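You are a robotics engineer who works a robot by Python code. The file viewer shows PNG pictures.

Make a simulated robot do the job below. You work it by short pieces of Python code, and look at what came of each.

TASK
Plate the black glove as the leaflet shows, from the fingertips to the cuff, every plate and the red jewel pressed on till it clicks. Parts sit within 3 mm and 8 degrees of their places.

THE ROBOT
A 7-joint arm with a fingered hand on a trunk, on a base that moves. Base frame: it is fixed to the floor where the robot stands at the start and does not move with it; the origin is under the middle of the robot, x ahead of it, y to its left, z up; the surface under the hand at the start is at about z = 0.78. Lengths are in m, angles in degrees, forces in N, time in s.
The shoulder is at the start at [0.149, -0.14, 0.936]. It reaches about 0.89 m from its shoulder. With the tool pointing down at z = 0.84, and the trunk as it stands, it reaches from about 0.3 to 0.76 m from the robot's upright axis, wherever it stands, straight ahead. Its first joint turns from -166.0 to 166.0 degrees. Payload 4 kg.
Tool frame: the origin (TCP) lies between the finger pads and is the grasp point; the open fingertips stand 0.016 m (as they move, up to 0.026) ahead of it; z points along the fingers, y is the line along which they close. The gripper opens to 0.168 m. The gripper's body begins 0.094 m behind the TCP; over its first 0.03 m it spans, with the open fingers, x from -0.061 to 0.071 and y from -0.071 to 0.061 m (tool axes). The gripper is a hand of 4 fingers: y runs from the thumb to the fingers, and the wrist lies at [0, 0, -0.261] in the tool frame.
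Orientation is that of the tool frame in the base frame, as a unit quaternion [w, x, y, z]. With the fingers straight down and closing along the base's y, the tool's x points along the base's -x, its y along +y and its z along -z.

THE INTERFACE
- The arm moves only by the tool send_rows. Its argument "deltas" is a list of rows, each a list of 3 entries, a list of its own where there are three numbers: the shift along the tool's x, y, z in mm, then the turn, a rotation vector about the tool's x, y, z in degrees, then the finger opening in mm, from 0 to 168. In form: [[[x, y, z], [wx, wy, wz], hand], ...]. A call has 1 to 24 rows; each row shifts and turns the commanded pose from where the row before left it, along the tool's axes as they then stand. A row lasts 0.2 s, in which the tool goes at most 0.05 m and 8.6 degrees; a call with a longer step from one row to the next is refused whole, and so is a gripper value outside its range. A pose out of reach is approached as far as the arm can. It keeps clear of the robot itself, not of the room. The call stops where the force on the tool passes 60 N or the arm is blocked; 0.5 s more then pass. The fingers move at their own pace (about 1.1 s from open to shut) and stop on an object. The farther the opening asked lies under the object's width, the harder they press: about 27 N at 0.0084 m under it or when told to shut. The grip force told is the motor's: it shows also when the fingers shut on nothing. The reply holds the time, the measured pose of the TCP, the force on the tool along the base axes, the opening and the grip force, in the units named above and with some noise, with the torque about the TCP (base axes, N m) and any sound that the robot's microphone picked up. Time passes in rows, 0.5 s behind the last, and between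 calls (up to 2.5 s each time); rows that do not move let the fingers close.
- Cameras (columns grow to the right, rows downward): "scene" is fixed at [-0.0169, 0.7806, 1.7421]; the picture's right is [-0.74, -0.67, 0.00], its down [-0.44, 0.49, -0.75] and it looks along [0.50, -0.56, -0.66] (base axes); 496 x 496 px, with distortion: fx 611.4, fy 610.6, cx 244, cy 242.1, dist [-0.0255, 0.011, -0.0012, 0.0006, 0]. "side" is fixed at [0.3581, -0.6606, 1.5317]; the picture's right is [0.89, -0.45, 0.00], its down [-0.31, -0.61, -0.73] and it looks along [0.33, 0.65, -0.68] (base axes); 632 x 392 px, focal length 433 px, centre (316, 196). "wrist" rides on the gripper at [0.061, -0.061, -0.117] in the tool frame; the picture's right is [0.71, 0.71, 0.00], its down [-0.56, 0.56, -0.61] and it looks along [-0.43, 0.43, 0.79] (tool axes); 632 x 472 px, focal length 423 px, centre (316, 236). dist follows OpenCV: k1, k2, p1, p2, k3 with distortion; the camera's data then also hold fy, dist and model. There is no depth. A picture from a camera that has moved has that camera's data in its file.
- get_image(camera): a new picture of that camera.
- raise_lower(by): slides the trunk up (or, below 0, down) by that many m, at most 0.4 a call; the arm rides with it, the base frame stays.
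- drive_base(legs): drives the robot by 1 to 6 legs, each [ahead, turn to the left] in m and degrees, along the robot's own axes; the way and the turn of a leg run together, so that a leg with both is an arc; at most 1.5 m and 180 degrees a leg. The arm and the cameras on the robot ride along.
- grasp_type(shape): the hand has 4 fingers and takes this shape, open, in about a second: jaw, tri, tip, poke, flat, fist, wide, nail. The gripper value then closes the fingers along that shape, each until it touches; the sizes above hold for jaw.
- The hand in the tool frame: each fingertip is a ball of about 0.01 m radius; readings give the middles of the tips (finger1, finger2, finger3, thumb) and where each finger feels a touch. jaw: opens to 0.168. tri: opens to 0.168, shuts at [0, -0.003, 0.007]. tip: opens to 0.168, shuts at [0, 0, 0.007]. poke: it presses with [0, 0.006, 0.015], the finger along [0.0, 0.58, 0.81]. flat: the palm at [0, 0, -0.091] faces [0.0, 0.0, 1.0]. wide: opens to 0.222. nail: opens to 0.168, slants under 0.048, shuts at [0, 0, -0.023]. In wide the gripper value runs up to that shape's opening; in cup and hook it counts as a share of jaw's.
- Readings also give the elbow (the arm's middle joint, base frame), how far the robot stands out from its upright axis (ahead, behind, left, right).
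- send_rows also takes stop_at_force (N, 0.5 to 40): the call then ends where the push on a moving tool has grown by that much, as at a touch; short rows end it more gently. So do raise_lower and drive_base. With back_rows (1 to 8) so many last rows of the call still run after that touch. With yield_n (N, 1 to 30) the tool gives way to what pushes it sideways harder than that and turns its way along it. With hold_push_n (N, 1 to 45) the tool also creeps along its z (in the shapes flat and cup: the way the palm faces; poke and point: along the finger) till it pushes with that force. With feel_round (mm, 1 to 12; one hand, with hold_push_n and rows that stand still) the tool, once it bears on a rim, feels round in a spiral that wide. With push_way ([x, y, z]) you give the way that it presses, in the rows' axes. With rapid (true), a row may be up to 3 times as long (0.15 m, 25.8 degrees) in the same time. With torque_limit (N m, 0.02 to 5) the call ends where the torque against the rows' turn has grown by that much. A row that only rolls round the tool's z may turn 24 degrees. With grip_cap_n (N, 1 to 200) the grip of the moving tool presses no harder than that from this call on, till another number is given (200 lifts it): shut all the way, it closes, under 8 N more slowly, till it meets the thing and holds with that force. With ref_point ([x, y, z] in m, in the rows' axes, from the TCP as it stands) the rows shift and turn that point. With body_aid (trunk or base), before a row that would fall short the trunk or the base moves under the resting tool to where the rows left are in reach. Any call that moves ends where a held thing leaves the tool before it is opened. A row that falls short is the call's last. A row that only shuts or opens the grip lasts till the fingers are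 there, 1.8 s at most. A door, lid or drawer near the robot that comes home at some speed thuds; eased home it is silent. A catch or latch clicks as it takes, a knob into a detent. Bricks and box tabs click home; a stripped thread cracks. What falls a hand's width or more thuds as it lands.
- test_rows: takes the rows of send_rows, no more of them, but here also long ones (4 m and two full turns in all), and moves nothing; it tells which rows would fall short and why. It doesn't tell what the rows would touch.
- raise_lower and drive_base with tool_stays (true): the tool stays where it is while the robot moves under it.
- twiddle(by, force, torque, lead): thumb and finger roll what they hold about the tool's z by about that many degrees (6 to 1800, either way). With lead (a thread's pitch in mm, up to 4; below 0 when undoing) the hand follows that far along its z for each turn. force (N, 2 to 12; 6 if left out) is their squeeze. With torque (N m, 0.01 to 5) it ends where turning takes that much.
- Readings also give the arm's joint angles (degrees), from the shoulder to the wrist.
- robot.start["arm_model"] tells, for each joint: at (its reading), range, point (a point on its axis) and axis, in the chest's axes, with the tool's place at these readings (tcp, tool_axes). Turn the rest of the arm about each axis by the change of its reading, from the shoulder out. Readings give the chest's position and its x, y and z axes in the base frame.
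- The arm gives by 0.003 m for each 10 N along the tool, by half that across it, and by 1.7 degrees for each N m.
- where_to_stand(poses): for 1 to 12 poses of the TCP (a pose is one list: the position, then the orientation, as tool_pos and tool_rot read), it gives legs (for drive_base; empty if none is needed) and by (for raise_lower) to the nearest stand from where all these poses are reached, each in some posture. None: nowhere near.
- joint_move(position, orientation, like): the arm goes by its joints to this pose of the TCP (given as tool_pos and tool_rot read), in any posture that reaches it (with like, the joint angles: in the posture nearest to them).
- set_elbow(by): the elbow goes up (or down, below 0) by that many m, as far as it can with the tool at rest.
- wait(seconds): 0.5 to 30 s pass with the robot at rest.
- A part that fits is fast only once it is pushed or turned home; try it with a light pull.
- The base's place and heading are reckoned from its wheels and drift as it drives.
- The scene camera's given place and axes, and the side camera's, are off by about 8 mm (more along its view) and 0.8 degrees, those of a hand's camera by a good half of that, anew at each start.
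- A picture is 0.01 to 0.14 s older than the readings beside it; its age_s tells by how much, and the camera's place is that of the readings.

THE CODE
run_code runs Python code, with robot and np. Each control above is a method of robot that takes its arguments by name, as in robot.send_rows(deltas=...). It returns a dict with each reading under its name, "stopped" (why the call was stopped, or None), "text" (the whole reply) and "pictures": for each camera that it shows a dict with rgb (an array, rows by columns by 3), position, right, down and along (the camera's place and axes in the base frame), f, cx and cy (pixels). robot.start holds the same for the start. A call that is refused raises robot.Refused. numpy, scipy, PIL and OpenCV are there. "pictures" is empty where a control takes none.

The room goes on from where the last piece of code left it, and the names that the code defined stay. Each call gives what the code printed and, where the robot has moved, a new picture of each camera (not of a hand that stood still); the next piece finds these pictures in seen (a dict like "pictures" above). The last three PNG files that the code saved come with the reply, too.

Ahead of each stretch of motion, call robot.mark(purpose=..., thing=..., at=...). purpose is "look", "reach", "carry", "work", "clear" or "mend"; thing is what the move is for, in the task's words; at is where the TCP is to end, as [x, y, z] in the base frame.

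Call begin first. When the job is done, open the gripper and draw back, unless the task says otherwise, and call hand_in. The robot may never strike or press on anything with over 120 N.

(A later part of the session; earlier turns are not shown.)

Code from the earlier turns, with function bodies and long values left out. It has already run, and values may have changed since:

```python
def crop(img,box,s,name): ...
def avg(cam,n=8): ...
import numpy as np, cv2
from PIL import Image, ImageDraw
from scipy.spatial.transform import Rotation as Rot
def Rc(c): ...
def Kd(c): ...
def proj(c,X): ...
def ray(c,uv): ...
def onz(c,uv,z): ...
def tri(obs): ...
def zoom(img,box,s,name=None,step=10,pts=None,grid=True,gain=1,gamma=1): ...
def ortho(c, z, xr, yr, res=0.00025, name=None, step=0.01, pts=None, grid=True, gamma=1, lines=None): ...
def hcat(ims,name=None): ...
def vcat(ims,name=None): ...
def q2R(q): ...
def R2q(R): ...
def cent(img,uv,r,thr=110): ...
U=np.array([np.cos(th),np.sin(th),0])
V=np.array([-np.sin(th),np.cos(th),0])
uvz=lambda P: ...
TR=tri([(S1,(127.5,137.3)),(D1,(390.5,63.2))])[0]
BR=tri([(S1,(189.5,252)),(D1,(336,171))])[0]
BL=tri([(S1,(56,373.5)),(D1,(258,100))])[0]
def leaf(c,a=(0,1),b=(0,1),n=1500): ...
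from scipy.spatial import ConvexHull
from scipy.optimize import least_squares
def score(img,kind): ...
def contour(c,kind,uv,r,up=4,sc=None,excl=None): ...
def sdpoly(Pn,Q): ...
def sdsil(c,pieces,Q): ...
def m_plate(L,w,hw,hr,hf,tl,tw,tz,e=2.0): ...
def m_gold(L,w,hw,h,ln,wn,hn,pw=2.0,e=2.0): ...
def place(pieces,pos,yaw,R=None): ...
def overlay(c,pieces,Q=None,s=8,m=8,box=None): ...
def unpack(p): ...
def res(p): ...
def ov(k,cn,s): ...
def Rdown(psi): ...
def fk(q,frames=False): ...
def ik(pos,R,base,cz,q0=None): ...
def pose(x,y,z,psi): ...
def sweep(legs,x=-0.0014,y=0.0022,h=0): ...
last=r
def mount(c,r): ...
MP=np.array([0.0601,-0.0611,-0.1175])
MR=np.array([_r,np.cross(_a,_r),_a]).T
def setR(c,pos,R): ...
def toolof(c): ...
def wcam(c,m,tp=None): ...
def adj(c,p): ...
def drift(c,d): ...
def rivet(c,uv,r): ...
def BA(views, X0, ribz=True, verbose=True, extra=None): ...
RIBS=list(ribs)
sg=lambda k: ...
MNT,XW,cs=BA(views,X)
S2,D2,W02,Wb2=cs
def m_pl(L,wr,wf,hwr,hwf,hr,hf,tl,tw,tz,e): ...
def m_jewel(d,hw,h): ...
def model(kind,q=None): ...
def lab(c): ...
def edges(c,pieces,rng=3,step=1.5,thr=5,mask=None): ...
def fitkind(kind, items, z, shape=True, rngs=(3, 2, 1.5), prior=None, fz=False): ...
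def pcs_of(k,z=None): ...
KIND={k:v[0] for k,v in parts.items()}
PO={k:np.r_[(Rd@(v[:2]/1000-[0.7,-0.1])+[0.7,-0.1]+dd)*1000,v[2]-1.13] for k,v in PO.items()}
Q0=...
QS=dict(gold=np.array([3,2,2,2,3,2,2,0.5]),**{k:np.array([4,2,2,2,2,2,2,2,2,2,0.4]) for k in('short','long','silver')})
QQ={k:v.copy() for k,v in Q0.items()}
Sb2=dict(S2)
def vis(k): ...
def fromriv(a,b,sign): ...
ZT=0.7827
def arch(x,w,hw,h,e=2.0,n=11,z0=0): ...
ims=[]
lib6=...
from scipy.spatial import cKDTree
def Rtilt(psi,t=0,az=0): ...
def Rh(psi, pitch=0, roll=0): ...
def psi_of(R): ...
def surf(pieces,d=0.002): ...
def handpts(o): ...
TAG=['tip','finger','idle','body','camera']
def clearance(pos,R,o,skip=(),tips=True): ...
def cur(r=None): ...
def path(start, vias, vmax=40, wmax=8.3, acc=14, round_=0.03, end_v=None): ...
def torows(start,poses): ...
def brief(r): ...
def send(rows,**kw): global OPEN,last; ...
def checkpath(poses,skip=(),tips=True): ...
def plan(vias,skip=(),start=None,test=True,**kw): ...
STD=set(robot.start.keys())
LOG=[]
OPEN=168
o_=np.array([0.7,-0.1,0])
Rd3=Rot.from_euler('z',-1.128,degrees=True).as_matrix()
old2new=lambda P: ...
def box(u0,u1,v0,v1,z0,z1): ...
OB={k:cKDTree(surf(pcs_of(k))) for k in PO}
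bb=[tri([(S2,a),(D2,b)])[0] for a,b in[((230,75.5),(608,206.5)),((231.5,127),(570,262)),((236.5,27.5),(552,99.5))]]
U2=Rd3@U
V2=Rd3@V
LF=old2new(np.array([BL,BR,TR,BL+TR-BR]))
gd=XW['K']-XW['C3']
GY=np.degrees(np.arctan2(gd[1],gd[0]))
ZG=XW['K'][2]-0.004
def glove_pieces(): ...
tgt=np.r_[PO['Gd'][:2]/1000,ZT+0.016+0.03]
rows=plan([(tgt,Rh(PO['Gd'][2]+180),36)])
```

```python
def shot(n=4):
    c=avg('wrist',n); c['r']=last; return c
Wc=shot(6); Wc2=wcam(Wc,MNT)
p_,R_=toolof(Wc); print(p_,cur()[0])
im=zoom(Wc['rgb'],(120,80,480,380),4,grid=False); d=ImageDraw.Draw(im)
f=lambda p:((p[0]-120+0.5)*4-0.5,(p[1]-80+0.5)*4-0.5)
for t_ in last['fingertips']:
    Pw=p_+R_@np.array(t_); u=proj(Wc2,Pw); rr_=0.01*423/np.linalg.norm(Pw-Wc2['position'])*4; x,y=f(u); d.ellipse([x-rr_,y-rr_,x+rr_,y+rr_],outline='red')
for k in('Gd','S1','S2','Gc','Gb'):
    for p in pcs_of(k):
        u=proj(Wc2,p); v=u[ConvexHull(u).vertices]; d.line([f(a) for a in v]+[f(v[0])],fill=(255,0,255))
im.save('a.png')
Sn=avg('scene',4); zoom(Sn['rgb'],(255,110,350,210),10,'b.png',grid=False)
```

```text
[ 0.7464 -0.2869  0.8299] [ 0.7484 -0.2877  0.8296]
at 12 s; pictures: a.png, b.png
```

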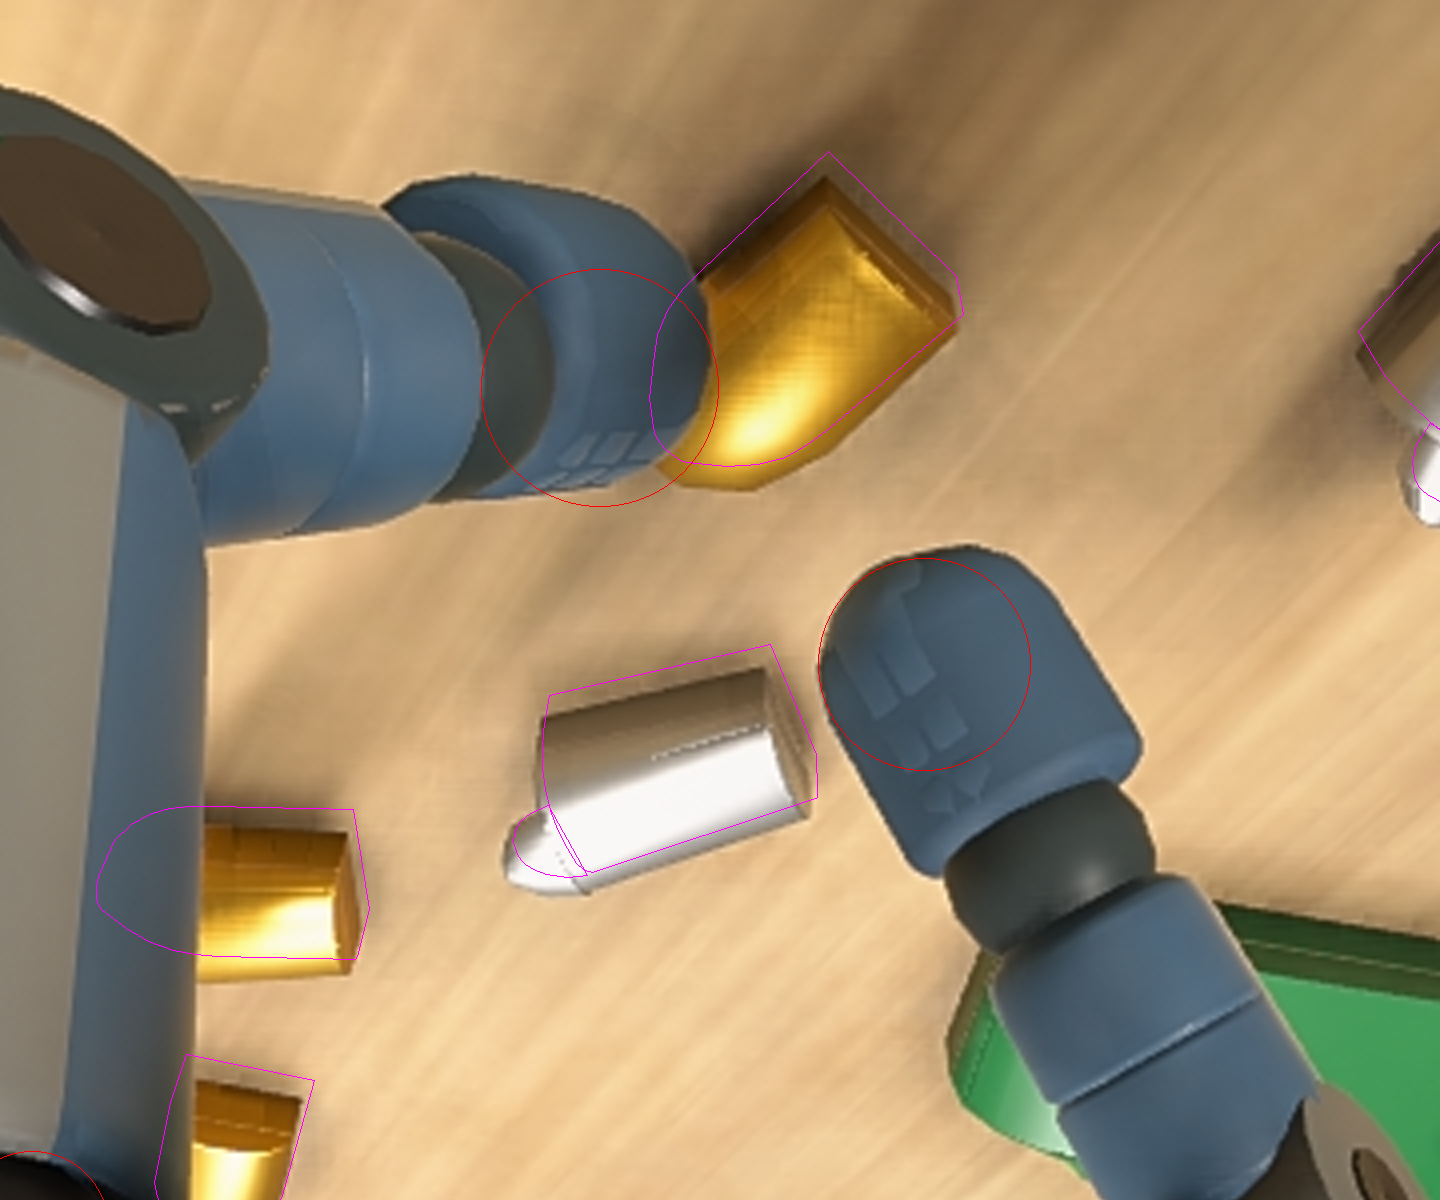

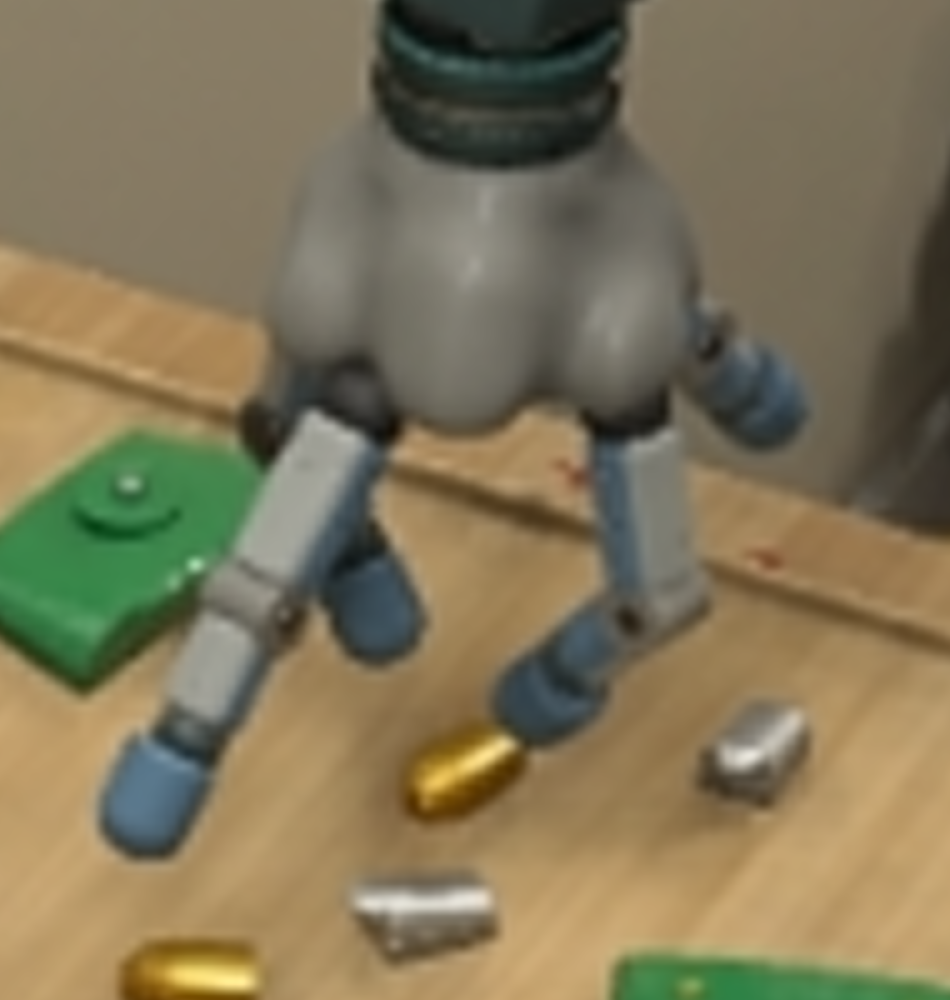

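```python
last=robot.wait(seconds=0.5); print(last['text'])
Wd=shot(6); print(toolof(Wd)[0],psi_of(toolof(Wd)[1]),toolof(Wd)[1][:,2],psi_of(toolof(Wc)[1]),toolof(Wc)[1][:,2]); print(np.abs(Wd['rgb'].astype(int)-Wc['rgb']).mean())
zoom(Wd['rgb'],(220,100,380,230),8,'a.png')
zoom(Wd['rgb'],(140,230,560,472),3.5,'b.png',step=20)
```

```text
time_s: 12.8
tool_pos: [0.7484, -0.2876, 0.8298]
tool_rot: [0.0, -0.687, 0.727, 0.0]
contact_force: [0.0, -1.3, -1.2]
mean force: [0.19, -0.05, -0.19]
ft_torque: [-0.01, -0.01, -0.01]
grip_width: 0.0368
gripper_force: 0.1
shape: tip
fingertips: [[0.1238, 0.0005, -0.0127], [0.0001, 0.0262, 0.006], [-0.1243, 0.0002, -0.0131], [0.0001, -0.028, 0.0064]]
joint angles: [106.3, -106.8, 74.4, 15.6, -72.1, 90.0, -95.2]
elbow: [0.5284, -0.3932, 1.0527]
trunk travel left (down, up): [-0.499, 0.091]
robot x, y, heading: [0.2313, -0.2843, 9.2]
stands out: [0.586, 0.263, 0.267, 0.267]
chest position: [0.2308, -0.2828, 1.019]
chest axes: [[0.9876, 0.1573, 0.0], [-0.1573, 0.9876, 0.0], [0.0, 0.0, 1.0]]
[ 0.7464 -0.2868  0.83  ] -93.31503205294764 [-0.001  -0.0003 -1.    ] -93.23306119192347 [-0.0015 -0.0006 -1.    ]
9.103339769720375
at 13 s; pictures: scene, wrist, side, a.png, b.png
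```

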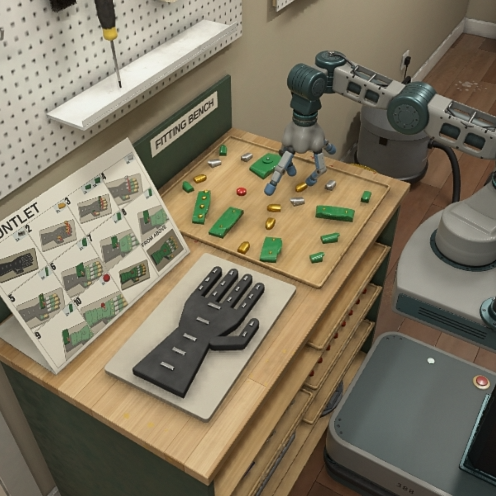

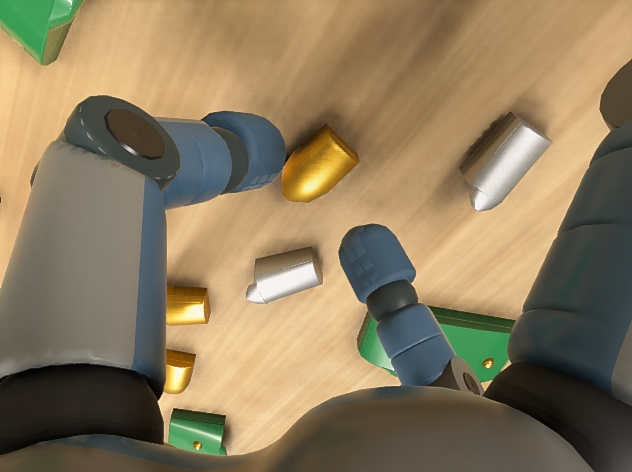

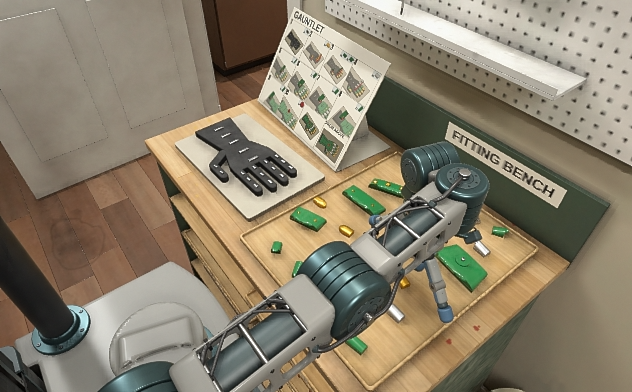

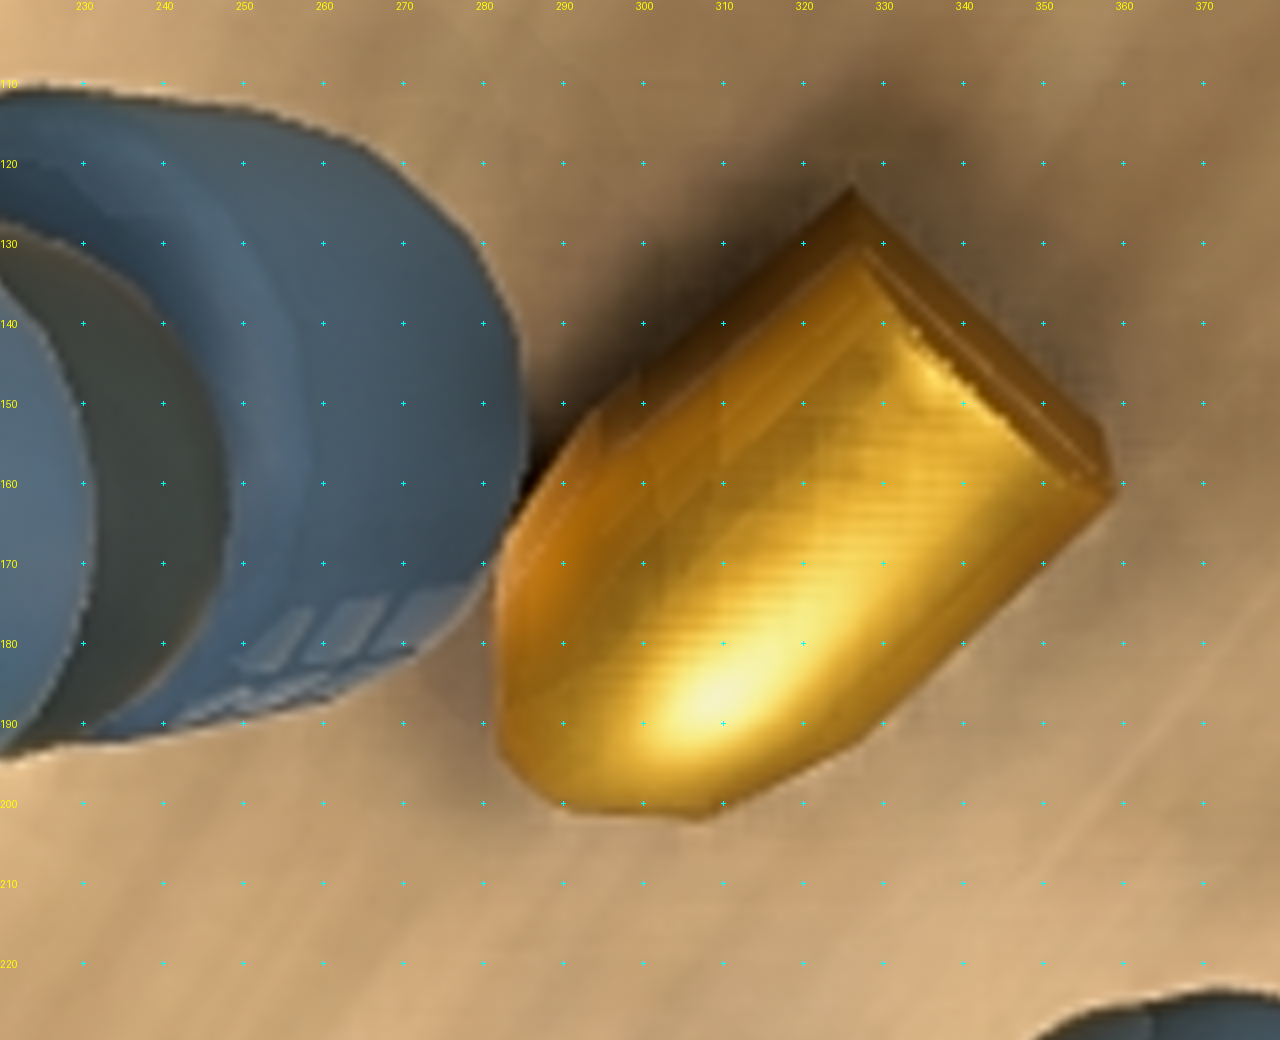

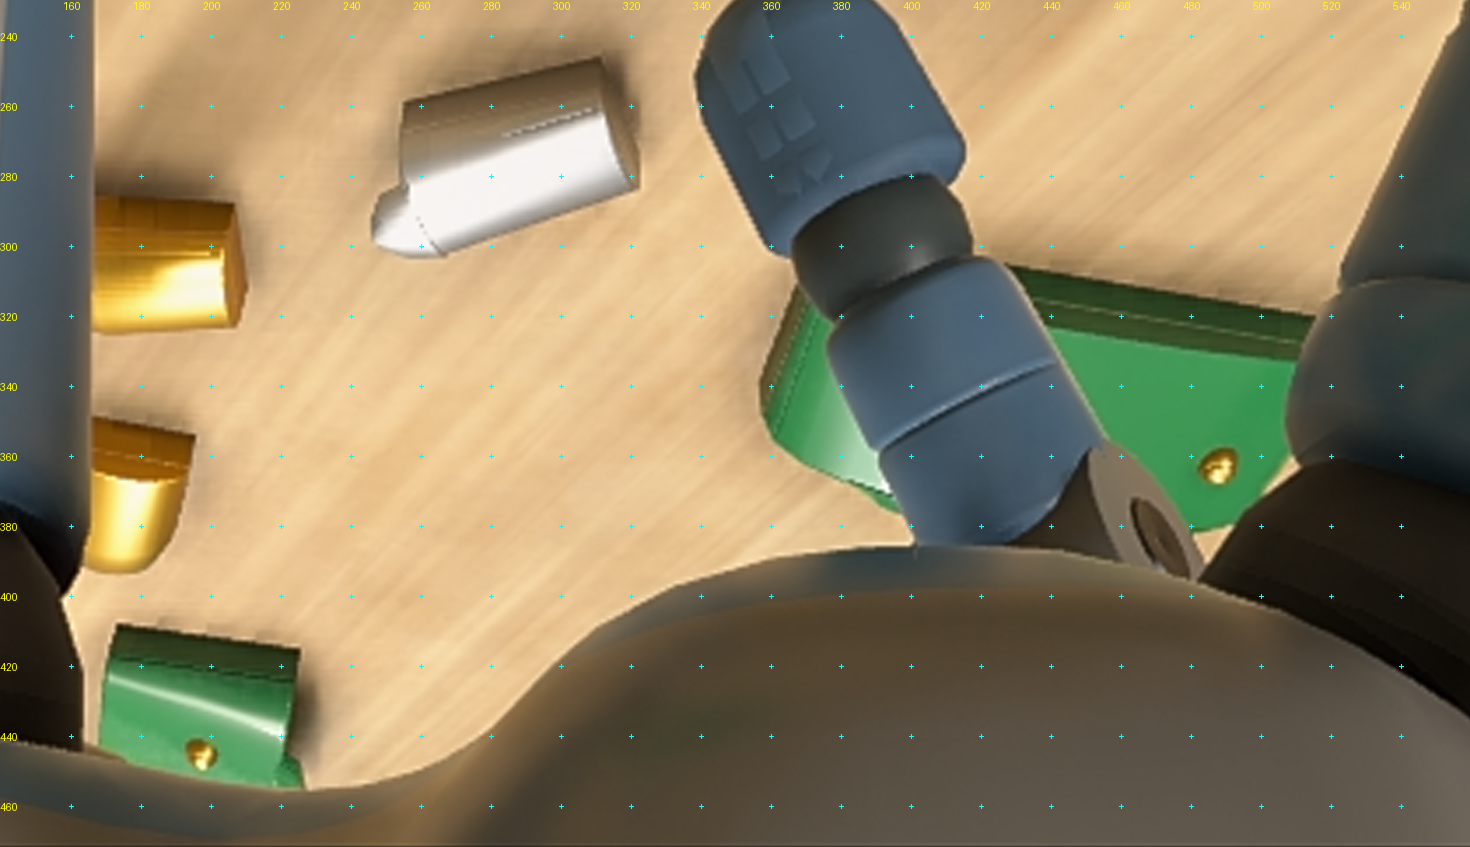

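```python
lib7=r'''
def handmask(c,static=True):
    a=cv2.GaussianBlur(c['rgb'],(0,0),0.8).astype(int); R,G,B=a[...,0],a[...,1],a[...,2]
    m=((B>R+8)&(G<B+4)).astype(np.uint8); m=cv2.morphologyEx(m,cv2.MORPH_OPEN,np.ones((5,5),np.uint8))
    if static: cv2.fillPoly(m,[np.array([(0,472),(0,290),(35,170),(65,100),(130,95),(183,170),(167,220),(166,400),(165,440),(250,450),(300,410),(350,385),(440,383),(490,393),(506,360),(520,280),(545,200),(578,130),(600,80),(632,30),(632,472)])],1)
    return cv2.dilate(m,cv2.getStructuringElement(cv2.MORPH_ELLIPSE,(9,9)))>0
def m_gold2(L,w,hw,h,x1,x2,w2,h2,w3,h3,e):
    return [np.r_[arch(-L/2,w,hw,h,e),arch(x1,w,hw,h,e),arch(x2,w2,min(hw,h2-1),h2,e),arch(L/2,w3,min(hw,h3-1),h3,e)]/1000]
def model(kind,q=None):
    q=QQ[kind] if q is None else q
    return m_gold2(*q) if kind=='gold' else (m_jewel(*q) if kind=='jewel' else m_pl(*q))
def locate(c,objs,pts=None,rngs=(7,4,2,1.5),sig=(0.003,0.15),mask=None,verbose=True):
    # objs: list of piece lists (world); pts: list of (X,uv,sigma)
    mask=handmask(c) if mask is None else mask; p=np.zeros(6); H,W=c['rgb'].shape[:2]
    def inview(o):
        Y=(np.concatenate(o)-c['position'])@Rc(c); u=proj(c,np.concatenate(o)); return Y[:,2].min()>0.03 and ((u[:,0]>0)&(u[:,0]<W)&(u[:,1]>0)&(u[:,1]<H)).mean()>0.2
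    objs=[o for o in objs if inview(o)]
    for rng in rngs:
        cc=adj(c,p); lab(c); cc['_lab']=c['_lab']; cc['_id']=c['_id']
        E=[edges(cc,o,rng,step=2.5,mask=mask) for o in objs]
        def res(p):
            cc=adj(c,p); r=[p[:3]/sig[0],p[3:]/np.radians(sig[1])]
            for o,e in zip(objs,E):
                if len(e): r.append(sdsil(cc,o,e)/max(0.5,rng/4))
            for X_,uv,s_ in (pts or []): r.append((proj(cc,X_)-uv)/s_)
            return np.concatenate(r)
        s=least_squares(res,p,x_scale=0.001,loss='cauchy',f_scale=1.5,max_nfev=8); p=s.x
    if verbose: print('located: shift',(p[:3]*1000).round(2),np.degrees(p[3:]).round(2),'n',sum(len(e) for e in E),'med',np.median(abs(s.fun[6:])).round(2))
    cc=adj(c,p); cc['mask']=mask; cc['E']=E; cc['objs']=objs; return cc
def show(c,objs,box=(100,40,560,440),s=3,name='a.png',E=None):
    im=zoom(c['rgb'],box,s,grid=False); d=ImageDraw.Draw(im); f=lambda p:((p[0]-box[0]+0.5)*s-0.5,(p[1]-box[1]+0.5)*s-0.5)
    for o in objs:
        for p in o:
            if ((p-c['position'])@Rc(c))[:,2].min()<0.02: continue
            u=proj(c,p); v=u[ConvexHull(u).vertices]; d.line([f(a) for a in v]+[f(v[0])],fill=(255,0,255))
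    for e in (E if E is not None else []):
        for q in e: x,y=f(q); d.ellipse([x-1,y-1,x+1,y+1],fill=(0,255,255))
    if name: im.save(name)
    return im
'''
open('lib7.py','w').write(lib7); exec(lib7)
Q0['gold']=np.array([34,20,7,12,3,10.5,15.5,11,5,8.5,2.2]); QS['gold']=np.array([1,1,1.5,1,2,2,2,2,2,2,0.4]); QQ['gold']=Q0['gold'].copy()
Wd2=locate(wcam(Wd,MNT),[pcs_of(k) for k in PO],sig=(0.003,0.3))
Wb2['mask']=None
it={k:vis(k) for k in('Ga','Gb','Gc','Gd','Ge')}
for k in('Gb','Gc','Gd'): it[k]=it[k]+[Wd2]
E,z,e=fitkind('gold',it,ZT,rngs=(2,1.5)); print(QQ['gold'].round(1),e,[PO[k].round(1) for k in it])
show(Wd2,[pcs_of(k) for k in PO],(0,0,632,472),2.5,E=Wd2['E'])
overlay(Wd2,pcs_of('Gd'),E['Gd',len(it['Gd'])-1],10).save('b.png')
```

```text
located: shift [ 1.54 -0.95 -2.6 ] [-0.18  0.38  0.13] n 391 med 0.35
[33.7 20.   8.3 12.2  4.1 11.2 16.  12.5  5.5  8.8  2.4] 0.17413998005018527 [array([707. , -14.1, -77.2]), array([ 714.4, -118.3,  113.4]), array([ 746.4, -173.8,   39.4]), array([ 746.6, -286.7,   87.6]), array([ 977. , -146.7, -108.8])]
at 13 s; pictures: a.png, b.png
```

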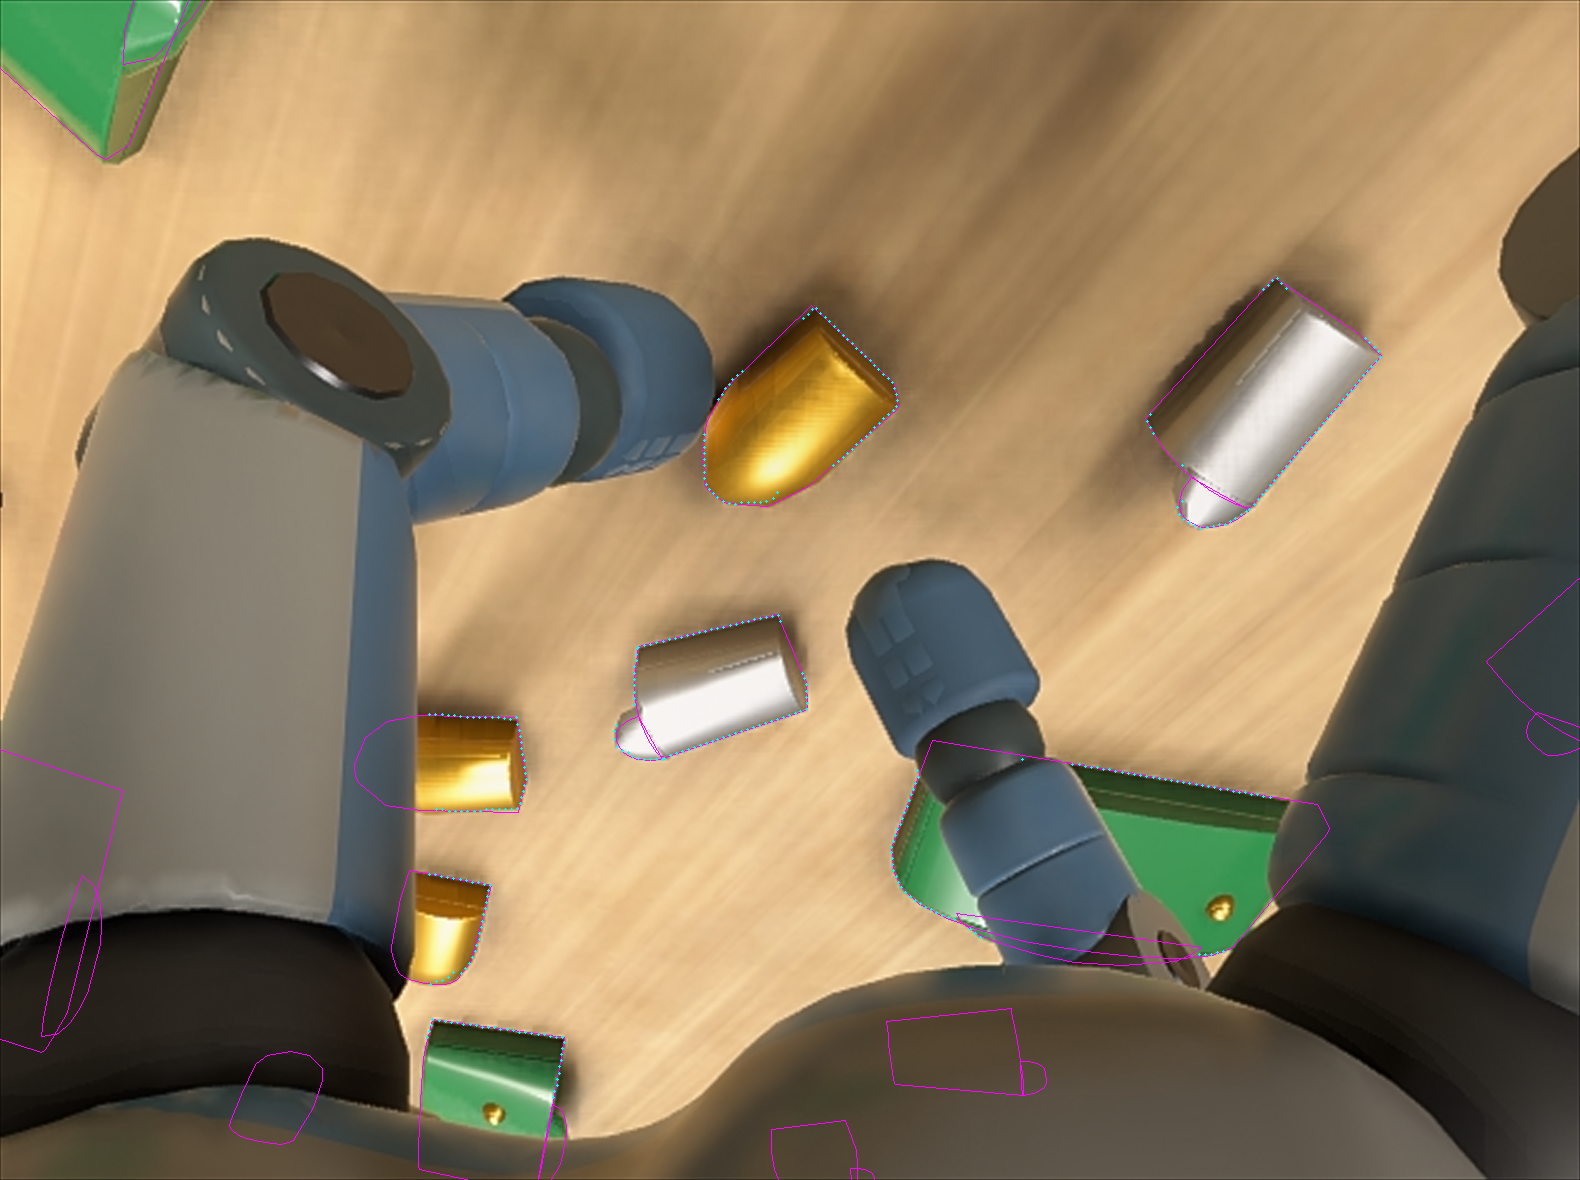

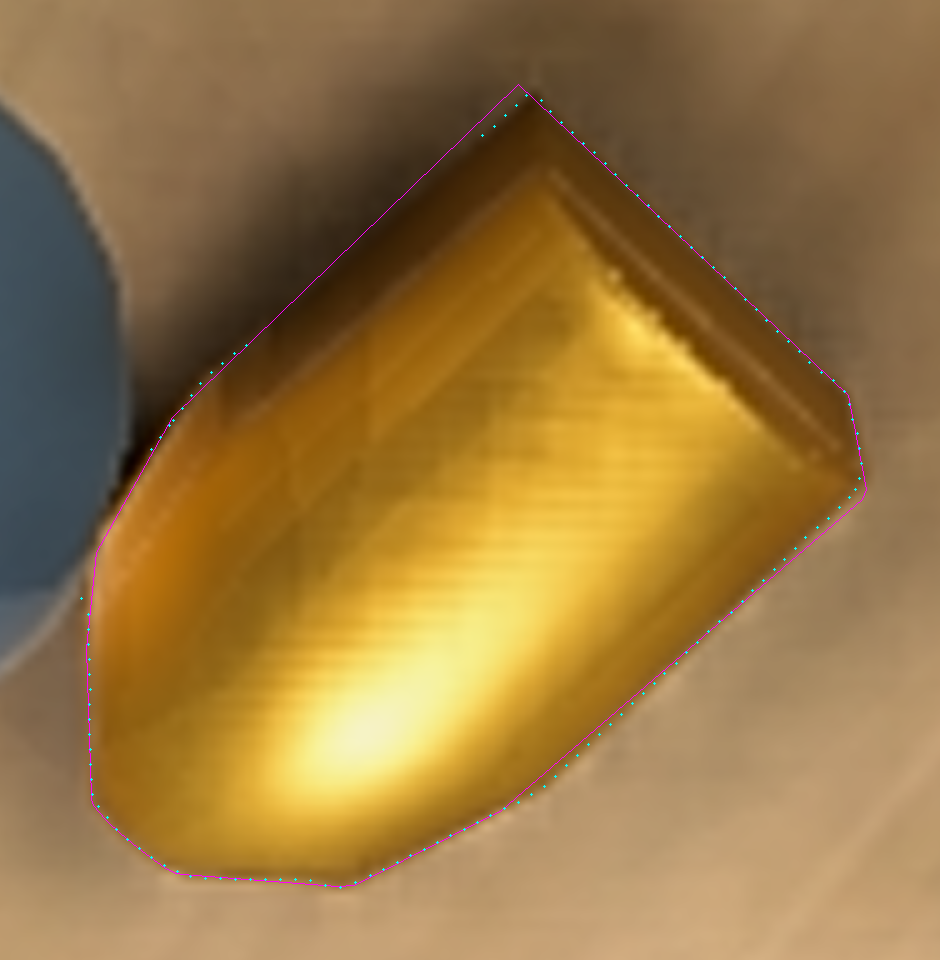

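```python
def toolW(c):  # tool pose in the world model from a located wrist camera
    R=Rc(c)@MR.T@Rot.from_rotvec(MNT[3:6]).as_matrix().T; return c['position']-R@(MP+MNT[:3]),R
def grasp_pt(k,dx=0,dz=0):
    a=np.radians(PO[k][2]); return np.r_[PO[k][:2]/1000+dx/1000*np.array([np.cos(a),np.sin(a)]),ZT+0.016+dz/1000]
pw,Rw=toolW(Wd2); print(pw,psi_of(Rw),Rw[:,2])
st=(pw,Rh(psi_of(Rw)),36)
g=grasp_pt('Gd',-1,5)
rows=plan([(g,Rh(PO['Gd'][2]+180),36)],start=st,skip=('Gd',),acc=8)
robot.mark(purpose='reach',thing='gold fingertip plate',at=grasp_pt('Gd',-1).tolist())
send(rows)
send([[[0,0,0.9],[0,0,0],36]]*12,stop_at_force=2.5); print(last['text'])
```

```text
[ 0.747  -0.2883  0.8276] -93.1883928570704 [-0.0075 -0.0035 -1.    ]
4 rows, clearance (np.float64(12.2), 'Gc', 'idle', 3)
every row is in reach
t 14.0 pos [ 746.3 -286.7  806.2] psi 267.9 z [-0.001 -0.001 -1.   ] F [1.3, -0.2, -0.2] w 36.4 gf 0.1 q [106.9, -107.3, 79.6, 10.4, -73.3, 90.0, -95.1] stop None {"joints allow a turn about the tool's z of": [360.0, -80.0]}
t 15.5 pos [ 746.8 -286.9  803.4] psi 267.9 z [ 0.  0. -1.] F [0.7, -0.3, 1.0] w 36.1 gf 0.0 q [106.9, -107.2, 80.1, 9.9, -73.4, 90.1, -95.0] stop stopped in row 5: the force on the tool changed by as much as was asked; the commanded pose now lies on the row's line, as far along as the tool got {'touch': [None, None, None, [-0.0014, -0.0289, 0.0183]], "joints allow a turn about the tool's z of": [360.0, -80.0], 'stopped in row 5': "the force on the tool changed by as much as was asked; the commanded pose now lies on the row's line, as far along as the tool got"}
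time_s: 15.5
tool_pos: [0.7468, -0.2869, 0.8034]
tool_rot: [0.0, -0.694, 0.72, 0.0]
contact_force: [0.7, -0.3, 1.0]
ft_torque: [0.0, -0.03, 0.03]
grip_width: 0.0361
gripper_force: 0.0
shape: tip
fingertips: [[0.1238, 0.0005, -0.0127], [0.0004, 0.0277, 0.0069], [-0.1243, 0.0002, -0.0131], [0.0001, -0.028, 0.0064]]
touch: [-, -, -, [-0.0014, -0.0289, 0.0183]]
joint angles: [106.9, -107.2, 80.1, 9.9, -73.4, 90.1, -95.0]
elbow: [0.5294, -0.394, 1.0293]
joints allow a turn about the tool's z of: [360.0, -80.0]
trunk travel left (down, up): [-0.503, 0.087]
robot x, y, heading: [0.2313, -0.2843, 9.2]
stands out: [0.585, 0.263, 0.267, 0.267]
chest position: [0.2307, -0.2828, 1.019]
chest axes: [[0.9876, 0.1573, 0.0], [-0.1573, 0.9876, 0.0], [0.0, 0.0, 1.0]]
stopped in row 5: the force on the tool changed by as much as was asked; the commanded pose now lies on the row's line, as far along as the tool got
at 16 s; pictures: scene, wrist, side
```

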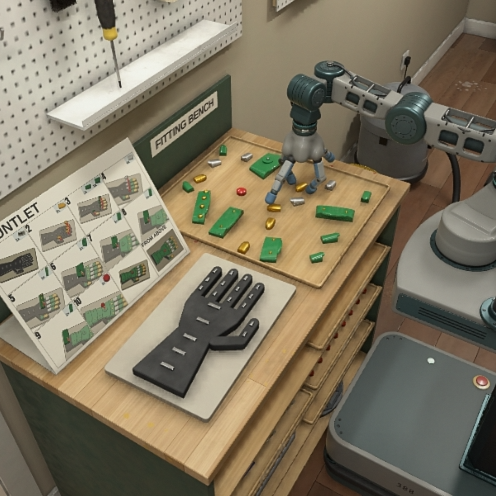

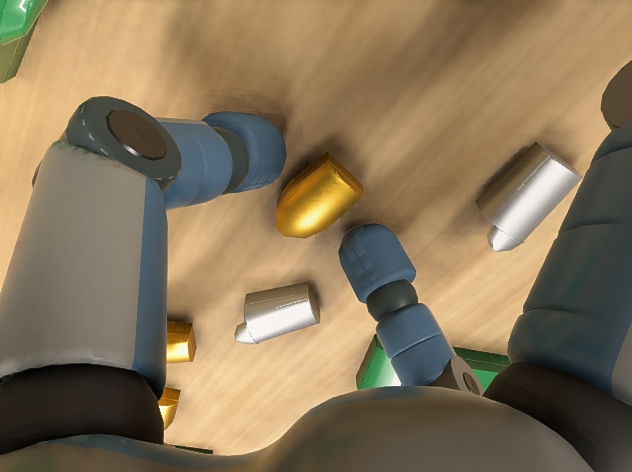

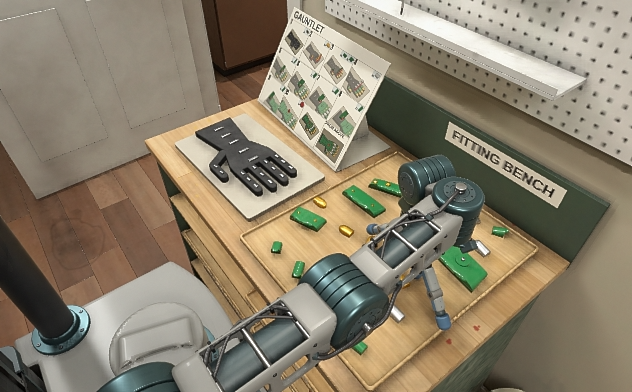

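```python
We=shot(8); We2=locate(wcam(We,MNT),[pcs_of(k) for k in PO],sig=(0.003,0.3)); print(toolof(We)[0],toolW(We2)[0],toolW(We2)[1][:,2])
CT_=setR(We,MP+MNT[:3],Rot.from_rotvec(MNT[3:6]).as_matrix()@MR)  # camera in tool frame
def cap(cx,cy,cz,al,R_,rf,Ln,sgn):
    ax=np.array([0,-sgn*np.sin(np.radians(al)),np.cos(np.radians(al))]); e1=np.array([1.,0,0]); e2=np.cross(ax,e1); a=np.linspace(0,2*np.pi,25)[:-1]; T=[]
    for rr,h in[(R_,-Ln)]+[(R_-rf+rf*np.cos(b),rf*np.sin(b)-rf) for b in np.linspace(0,np.pi/2,7)]:
        T.append(np.array([cx,cy,cz])+np.outer(np.cos(a),e1)*rr+np.outer(np.sin(a),e2)*rr+h*ax)
    return [np.concatenate(T)/1000]
zoom(We['rgb'],(190,90,430,330),6,'a.png')
```

```text
located: shift [ 1.69 -0.   -1.81] [-0.12  0.27  0.03] n 307 med 0.35
[ 0.745  -0.2881  0.8036] [ 0.7461 -0.2883  0.8019] [-0.0057 -0.0035 -1.    ]
at 16 s; pictures: a.png
```

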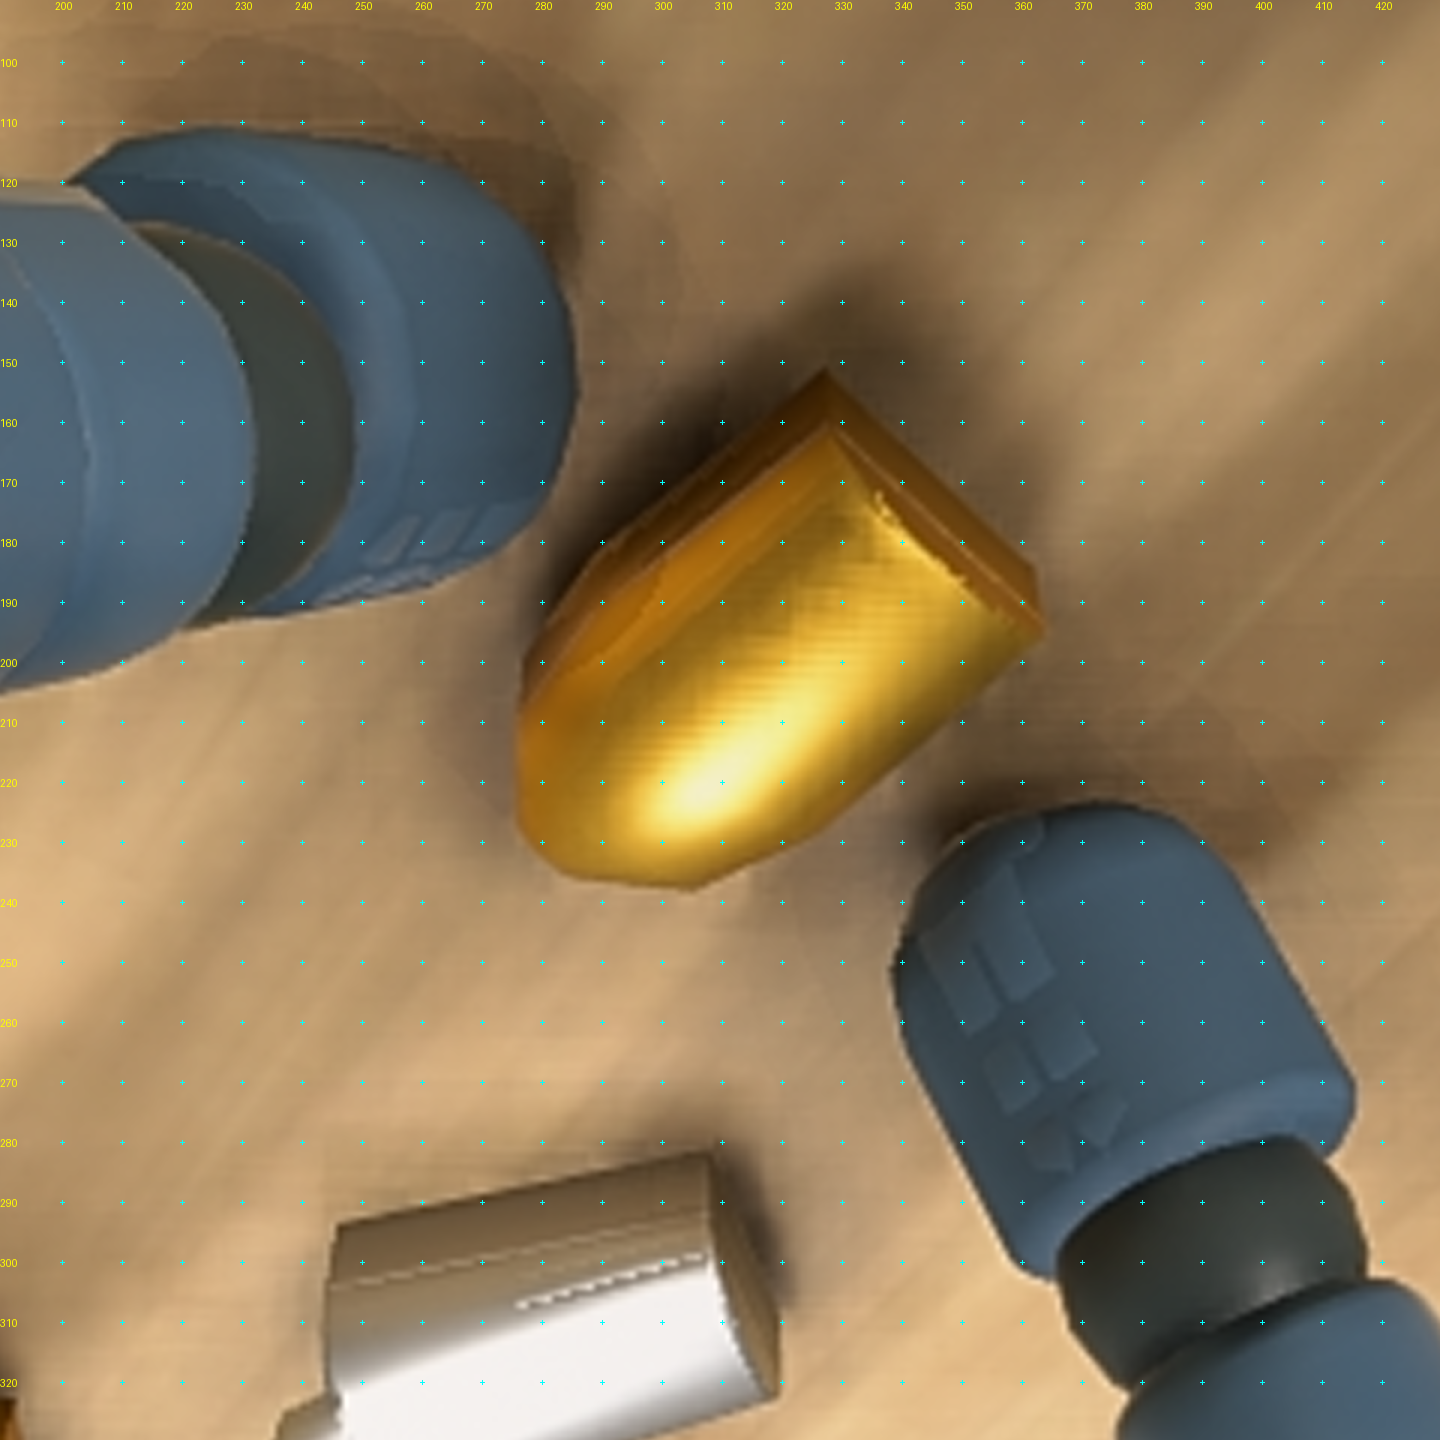

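```python
thP=np.array([(215,112),(225,111),(245,113),(262,117),(274,124),(282,135),(286,150),(285,163),(280,175),(270,183),(258,187),(240,191)],float)
f2P=np.array([(355,294),(347,278),(340,262),(338,250),(342,238),(350,229),(362,224),(375,223),(386,227),(395,236),(405,253),(413,267)],float)
def caps(q,ft):
    al,R_,rf,ext=q; out=[]
    for t_,s in((ft[3],-1),(ft[1],1)):
        ax=np.array([0,-s*np.sin(np.radians(al)),np.cos(np.radians(al))]); e=np.array(t_)*1000*[0,1,1]+ext*ax; out.append(cap(*e,al,R_,min(rf,R_-0.1),28,s))
    return out
def res(p):
    c=adj(CT_,np.r_[p[4:7]/1000,0,0,0]); a,b=caps(p[:4],last['fingertips'])
    return np.r_[sdsil(c,a,thP)/0.5,sdsil(c,b,f2P)/0.5,p[4:7]/3,(p[3]-10)/1.5]
s=least_squares(res,[30,11,9,10,0,0,0]); print(s.x,s.cost,np.sqrt(np.diag(np.linalg.inv(s.jac.T@s.jac))))
c=adj(CT_,np.r_[s.x[4:7]/1000,0,0,0]); cp=caps(s.x[:4],last['fingertips'])
for o in cp: print(o[0].min(0)*1000,o[0].max(0)*1000, o[0][o[0][:,2].argmax()]*1000,o[0][abs(o[0][:,1]).argmin()]*1000)
show(c,cp,(190,90,430,330),5,'a.png')
```

```text
[33.418  11.7448  8.8742  6.6604 -2.1894  2.8637 -0.7   ] 21.224789808695053 [0.5849 0.1779 0.6502 0.6867 0.8501 0.8512 2.3966]
[-11.7448 -49.5557 -17.88  ] [ 11.7448 -17.9648  14.9916] [ -0.     -31.0861  14.9916] [  0.     -17.9648   2.4421]
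[-11.7448  17.6648 -17.38  ] [11.7448 49.2557 15.4916] [ 0.     30.7861 15.4916] [-0.     17.6648  2.9421]
at 16 s; pictures: a.png
```

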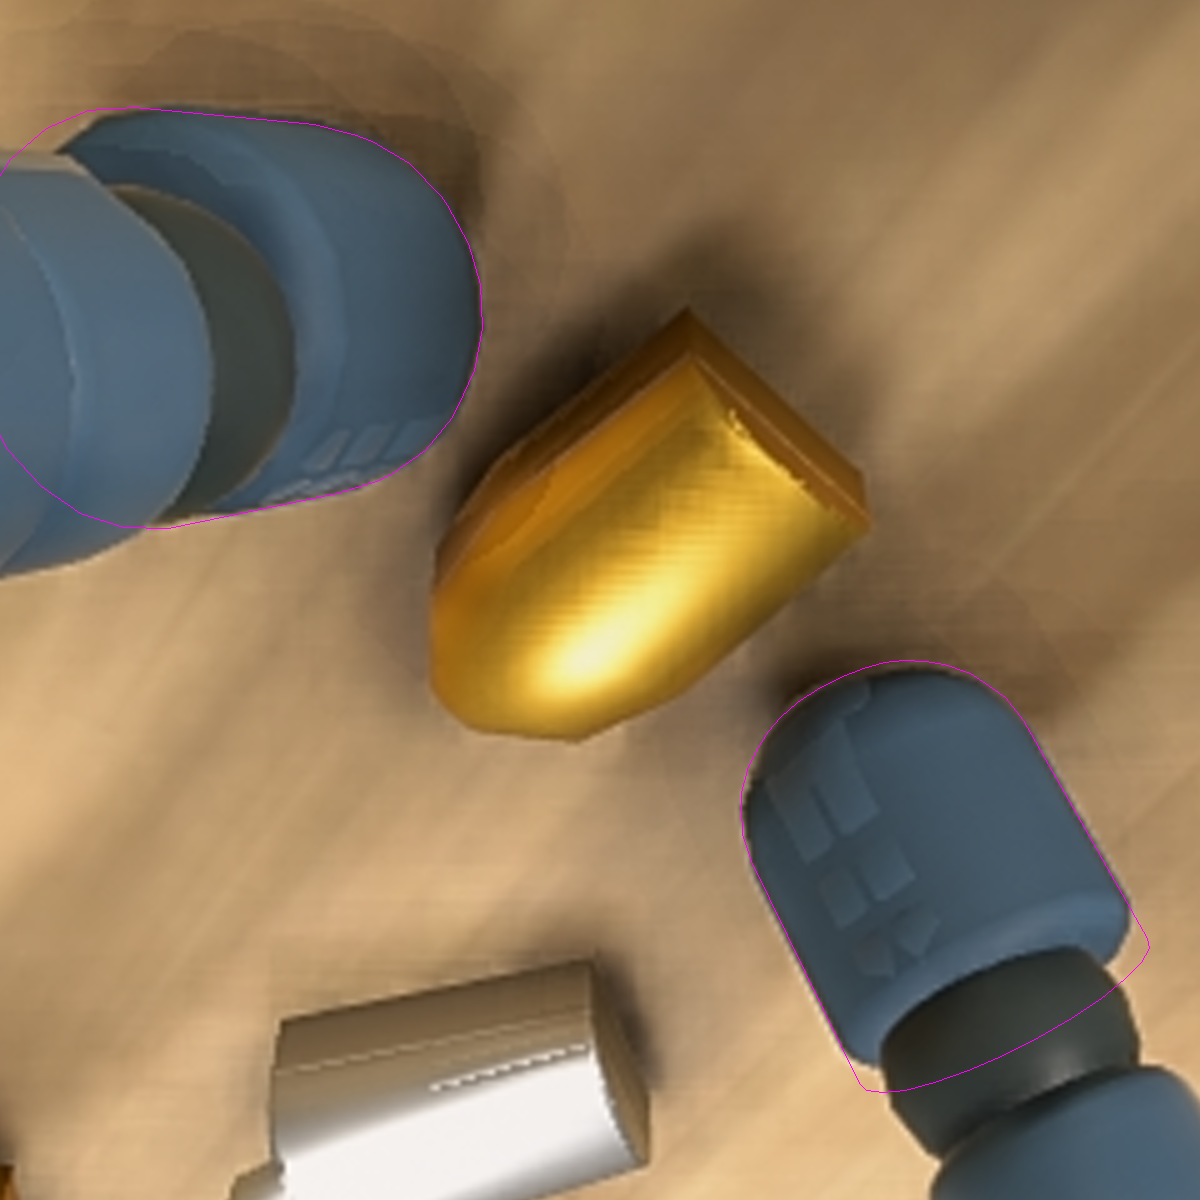

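```python
robot.mark(purpose='reach',thing='gold fingertip plate',at=list(last['tool_pos']))
send([[[0,0,0],[0,0,0],o] for o in(30,25,21,17,12,8,8)],grip_cap_n=12); print(last['text'])
Wf=shot(6); zoom(Wf['rgb'],(190,90,430,330),5,'a.png')
```

```text
t 16.9 pos [ 746.8 -286.9  803.5] psi 267.9 z [ 0.  0. -1.] F [-0.4, -1.1, 0.8] w 27.2 gf 9.2 q [106.8, -107.2, 80.1, 10.0, -73.3, 90.0, -95.0] stop stopped in row 2: the held thing left the tool; the commanded pose is now the measured one {'mean force': [-0.02, -0.06, 0.27], 'touch': [None, [-0.0002, 0.0074, 0.006], None, [0.0001, -0.012, 0.0078]], "joints allow a turn about the tool's z of": [360.0, -80.0], 'stopped in row 2': 'the held thing left the tool; the commanded pose is now the measured one'}
time_s: 16.9
tool_pos: [0.7468, -0.2869, 0.8035]
tool_rot: [0.0, -0.694, 0.72, 0.0]
contact_force: [-0.4, -1.1, 0.8]
mean force: [-0.02, -0.06, 0.27]
ft_torque: [0.03, -0.01, -0.02]
grip_width: 0.0272
gripper_force: 9.2
shape: tip
fingertips: [[0.1174, -0.0001, -0.0074], [0.0004, 0.0137, 0.003], [-0.1163, -0.0008, -0.0061], [-0.0004, -0.0169, 0.0027]]
touch: [-, [-0.0002, 0.0074, 0.006], -, [0.0001, -0.012, 0.0078]]
joint angles: [106.8, -107.2, 80.1, 10.0, -73.3, 90.0, -95.0]
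elbow: [0.5274, -0.3945, 1.0275]
joints allow a turn about the tool's z of: [360.0, -80.0]
trunk travel left (down, up): [-0.503, 0.087]
robot x, y, heading: [0.2313, -0.2843, 9.2]
stands out: [0.581, 0.263, 0.267, 0.267]
chest position: [0.2307, -0.2828, 1.019]
chest axes: [[0.9876, 0.1573, 0.0], [-0.1573, 0.9876, 0.0], [0.0, 0.0, 1.0]]
stopped in row 2: the held thing left the tool; the commanded pose is now the measured one
at 17 s; pictures: scene, wrist, side, a.png
```

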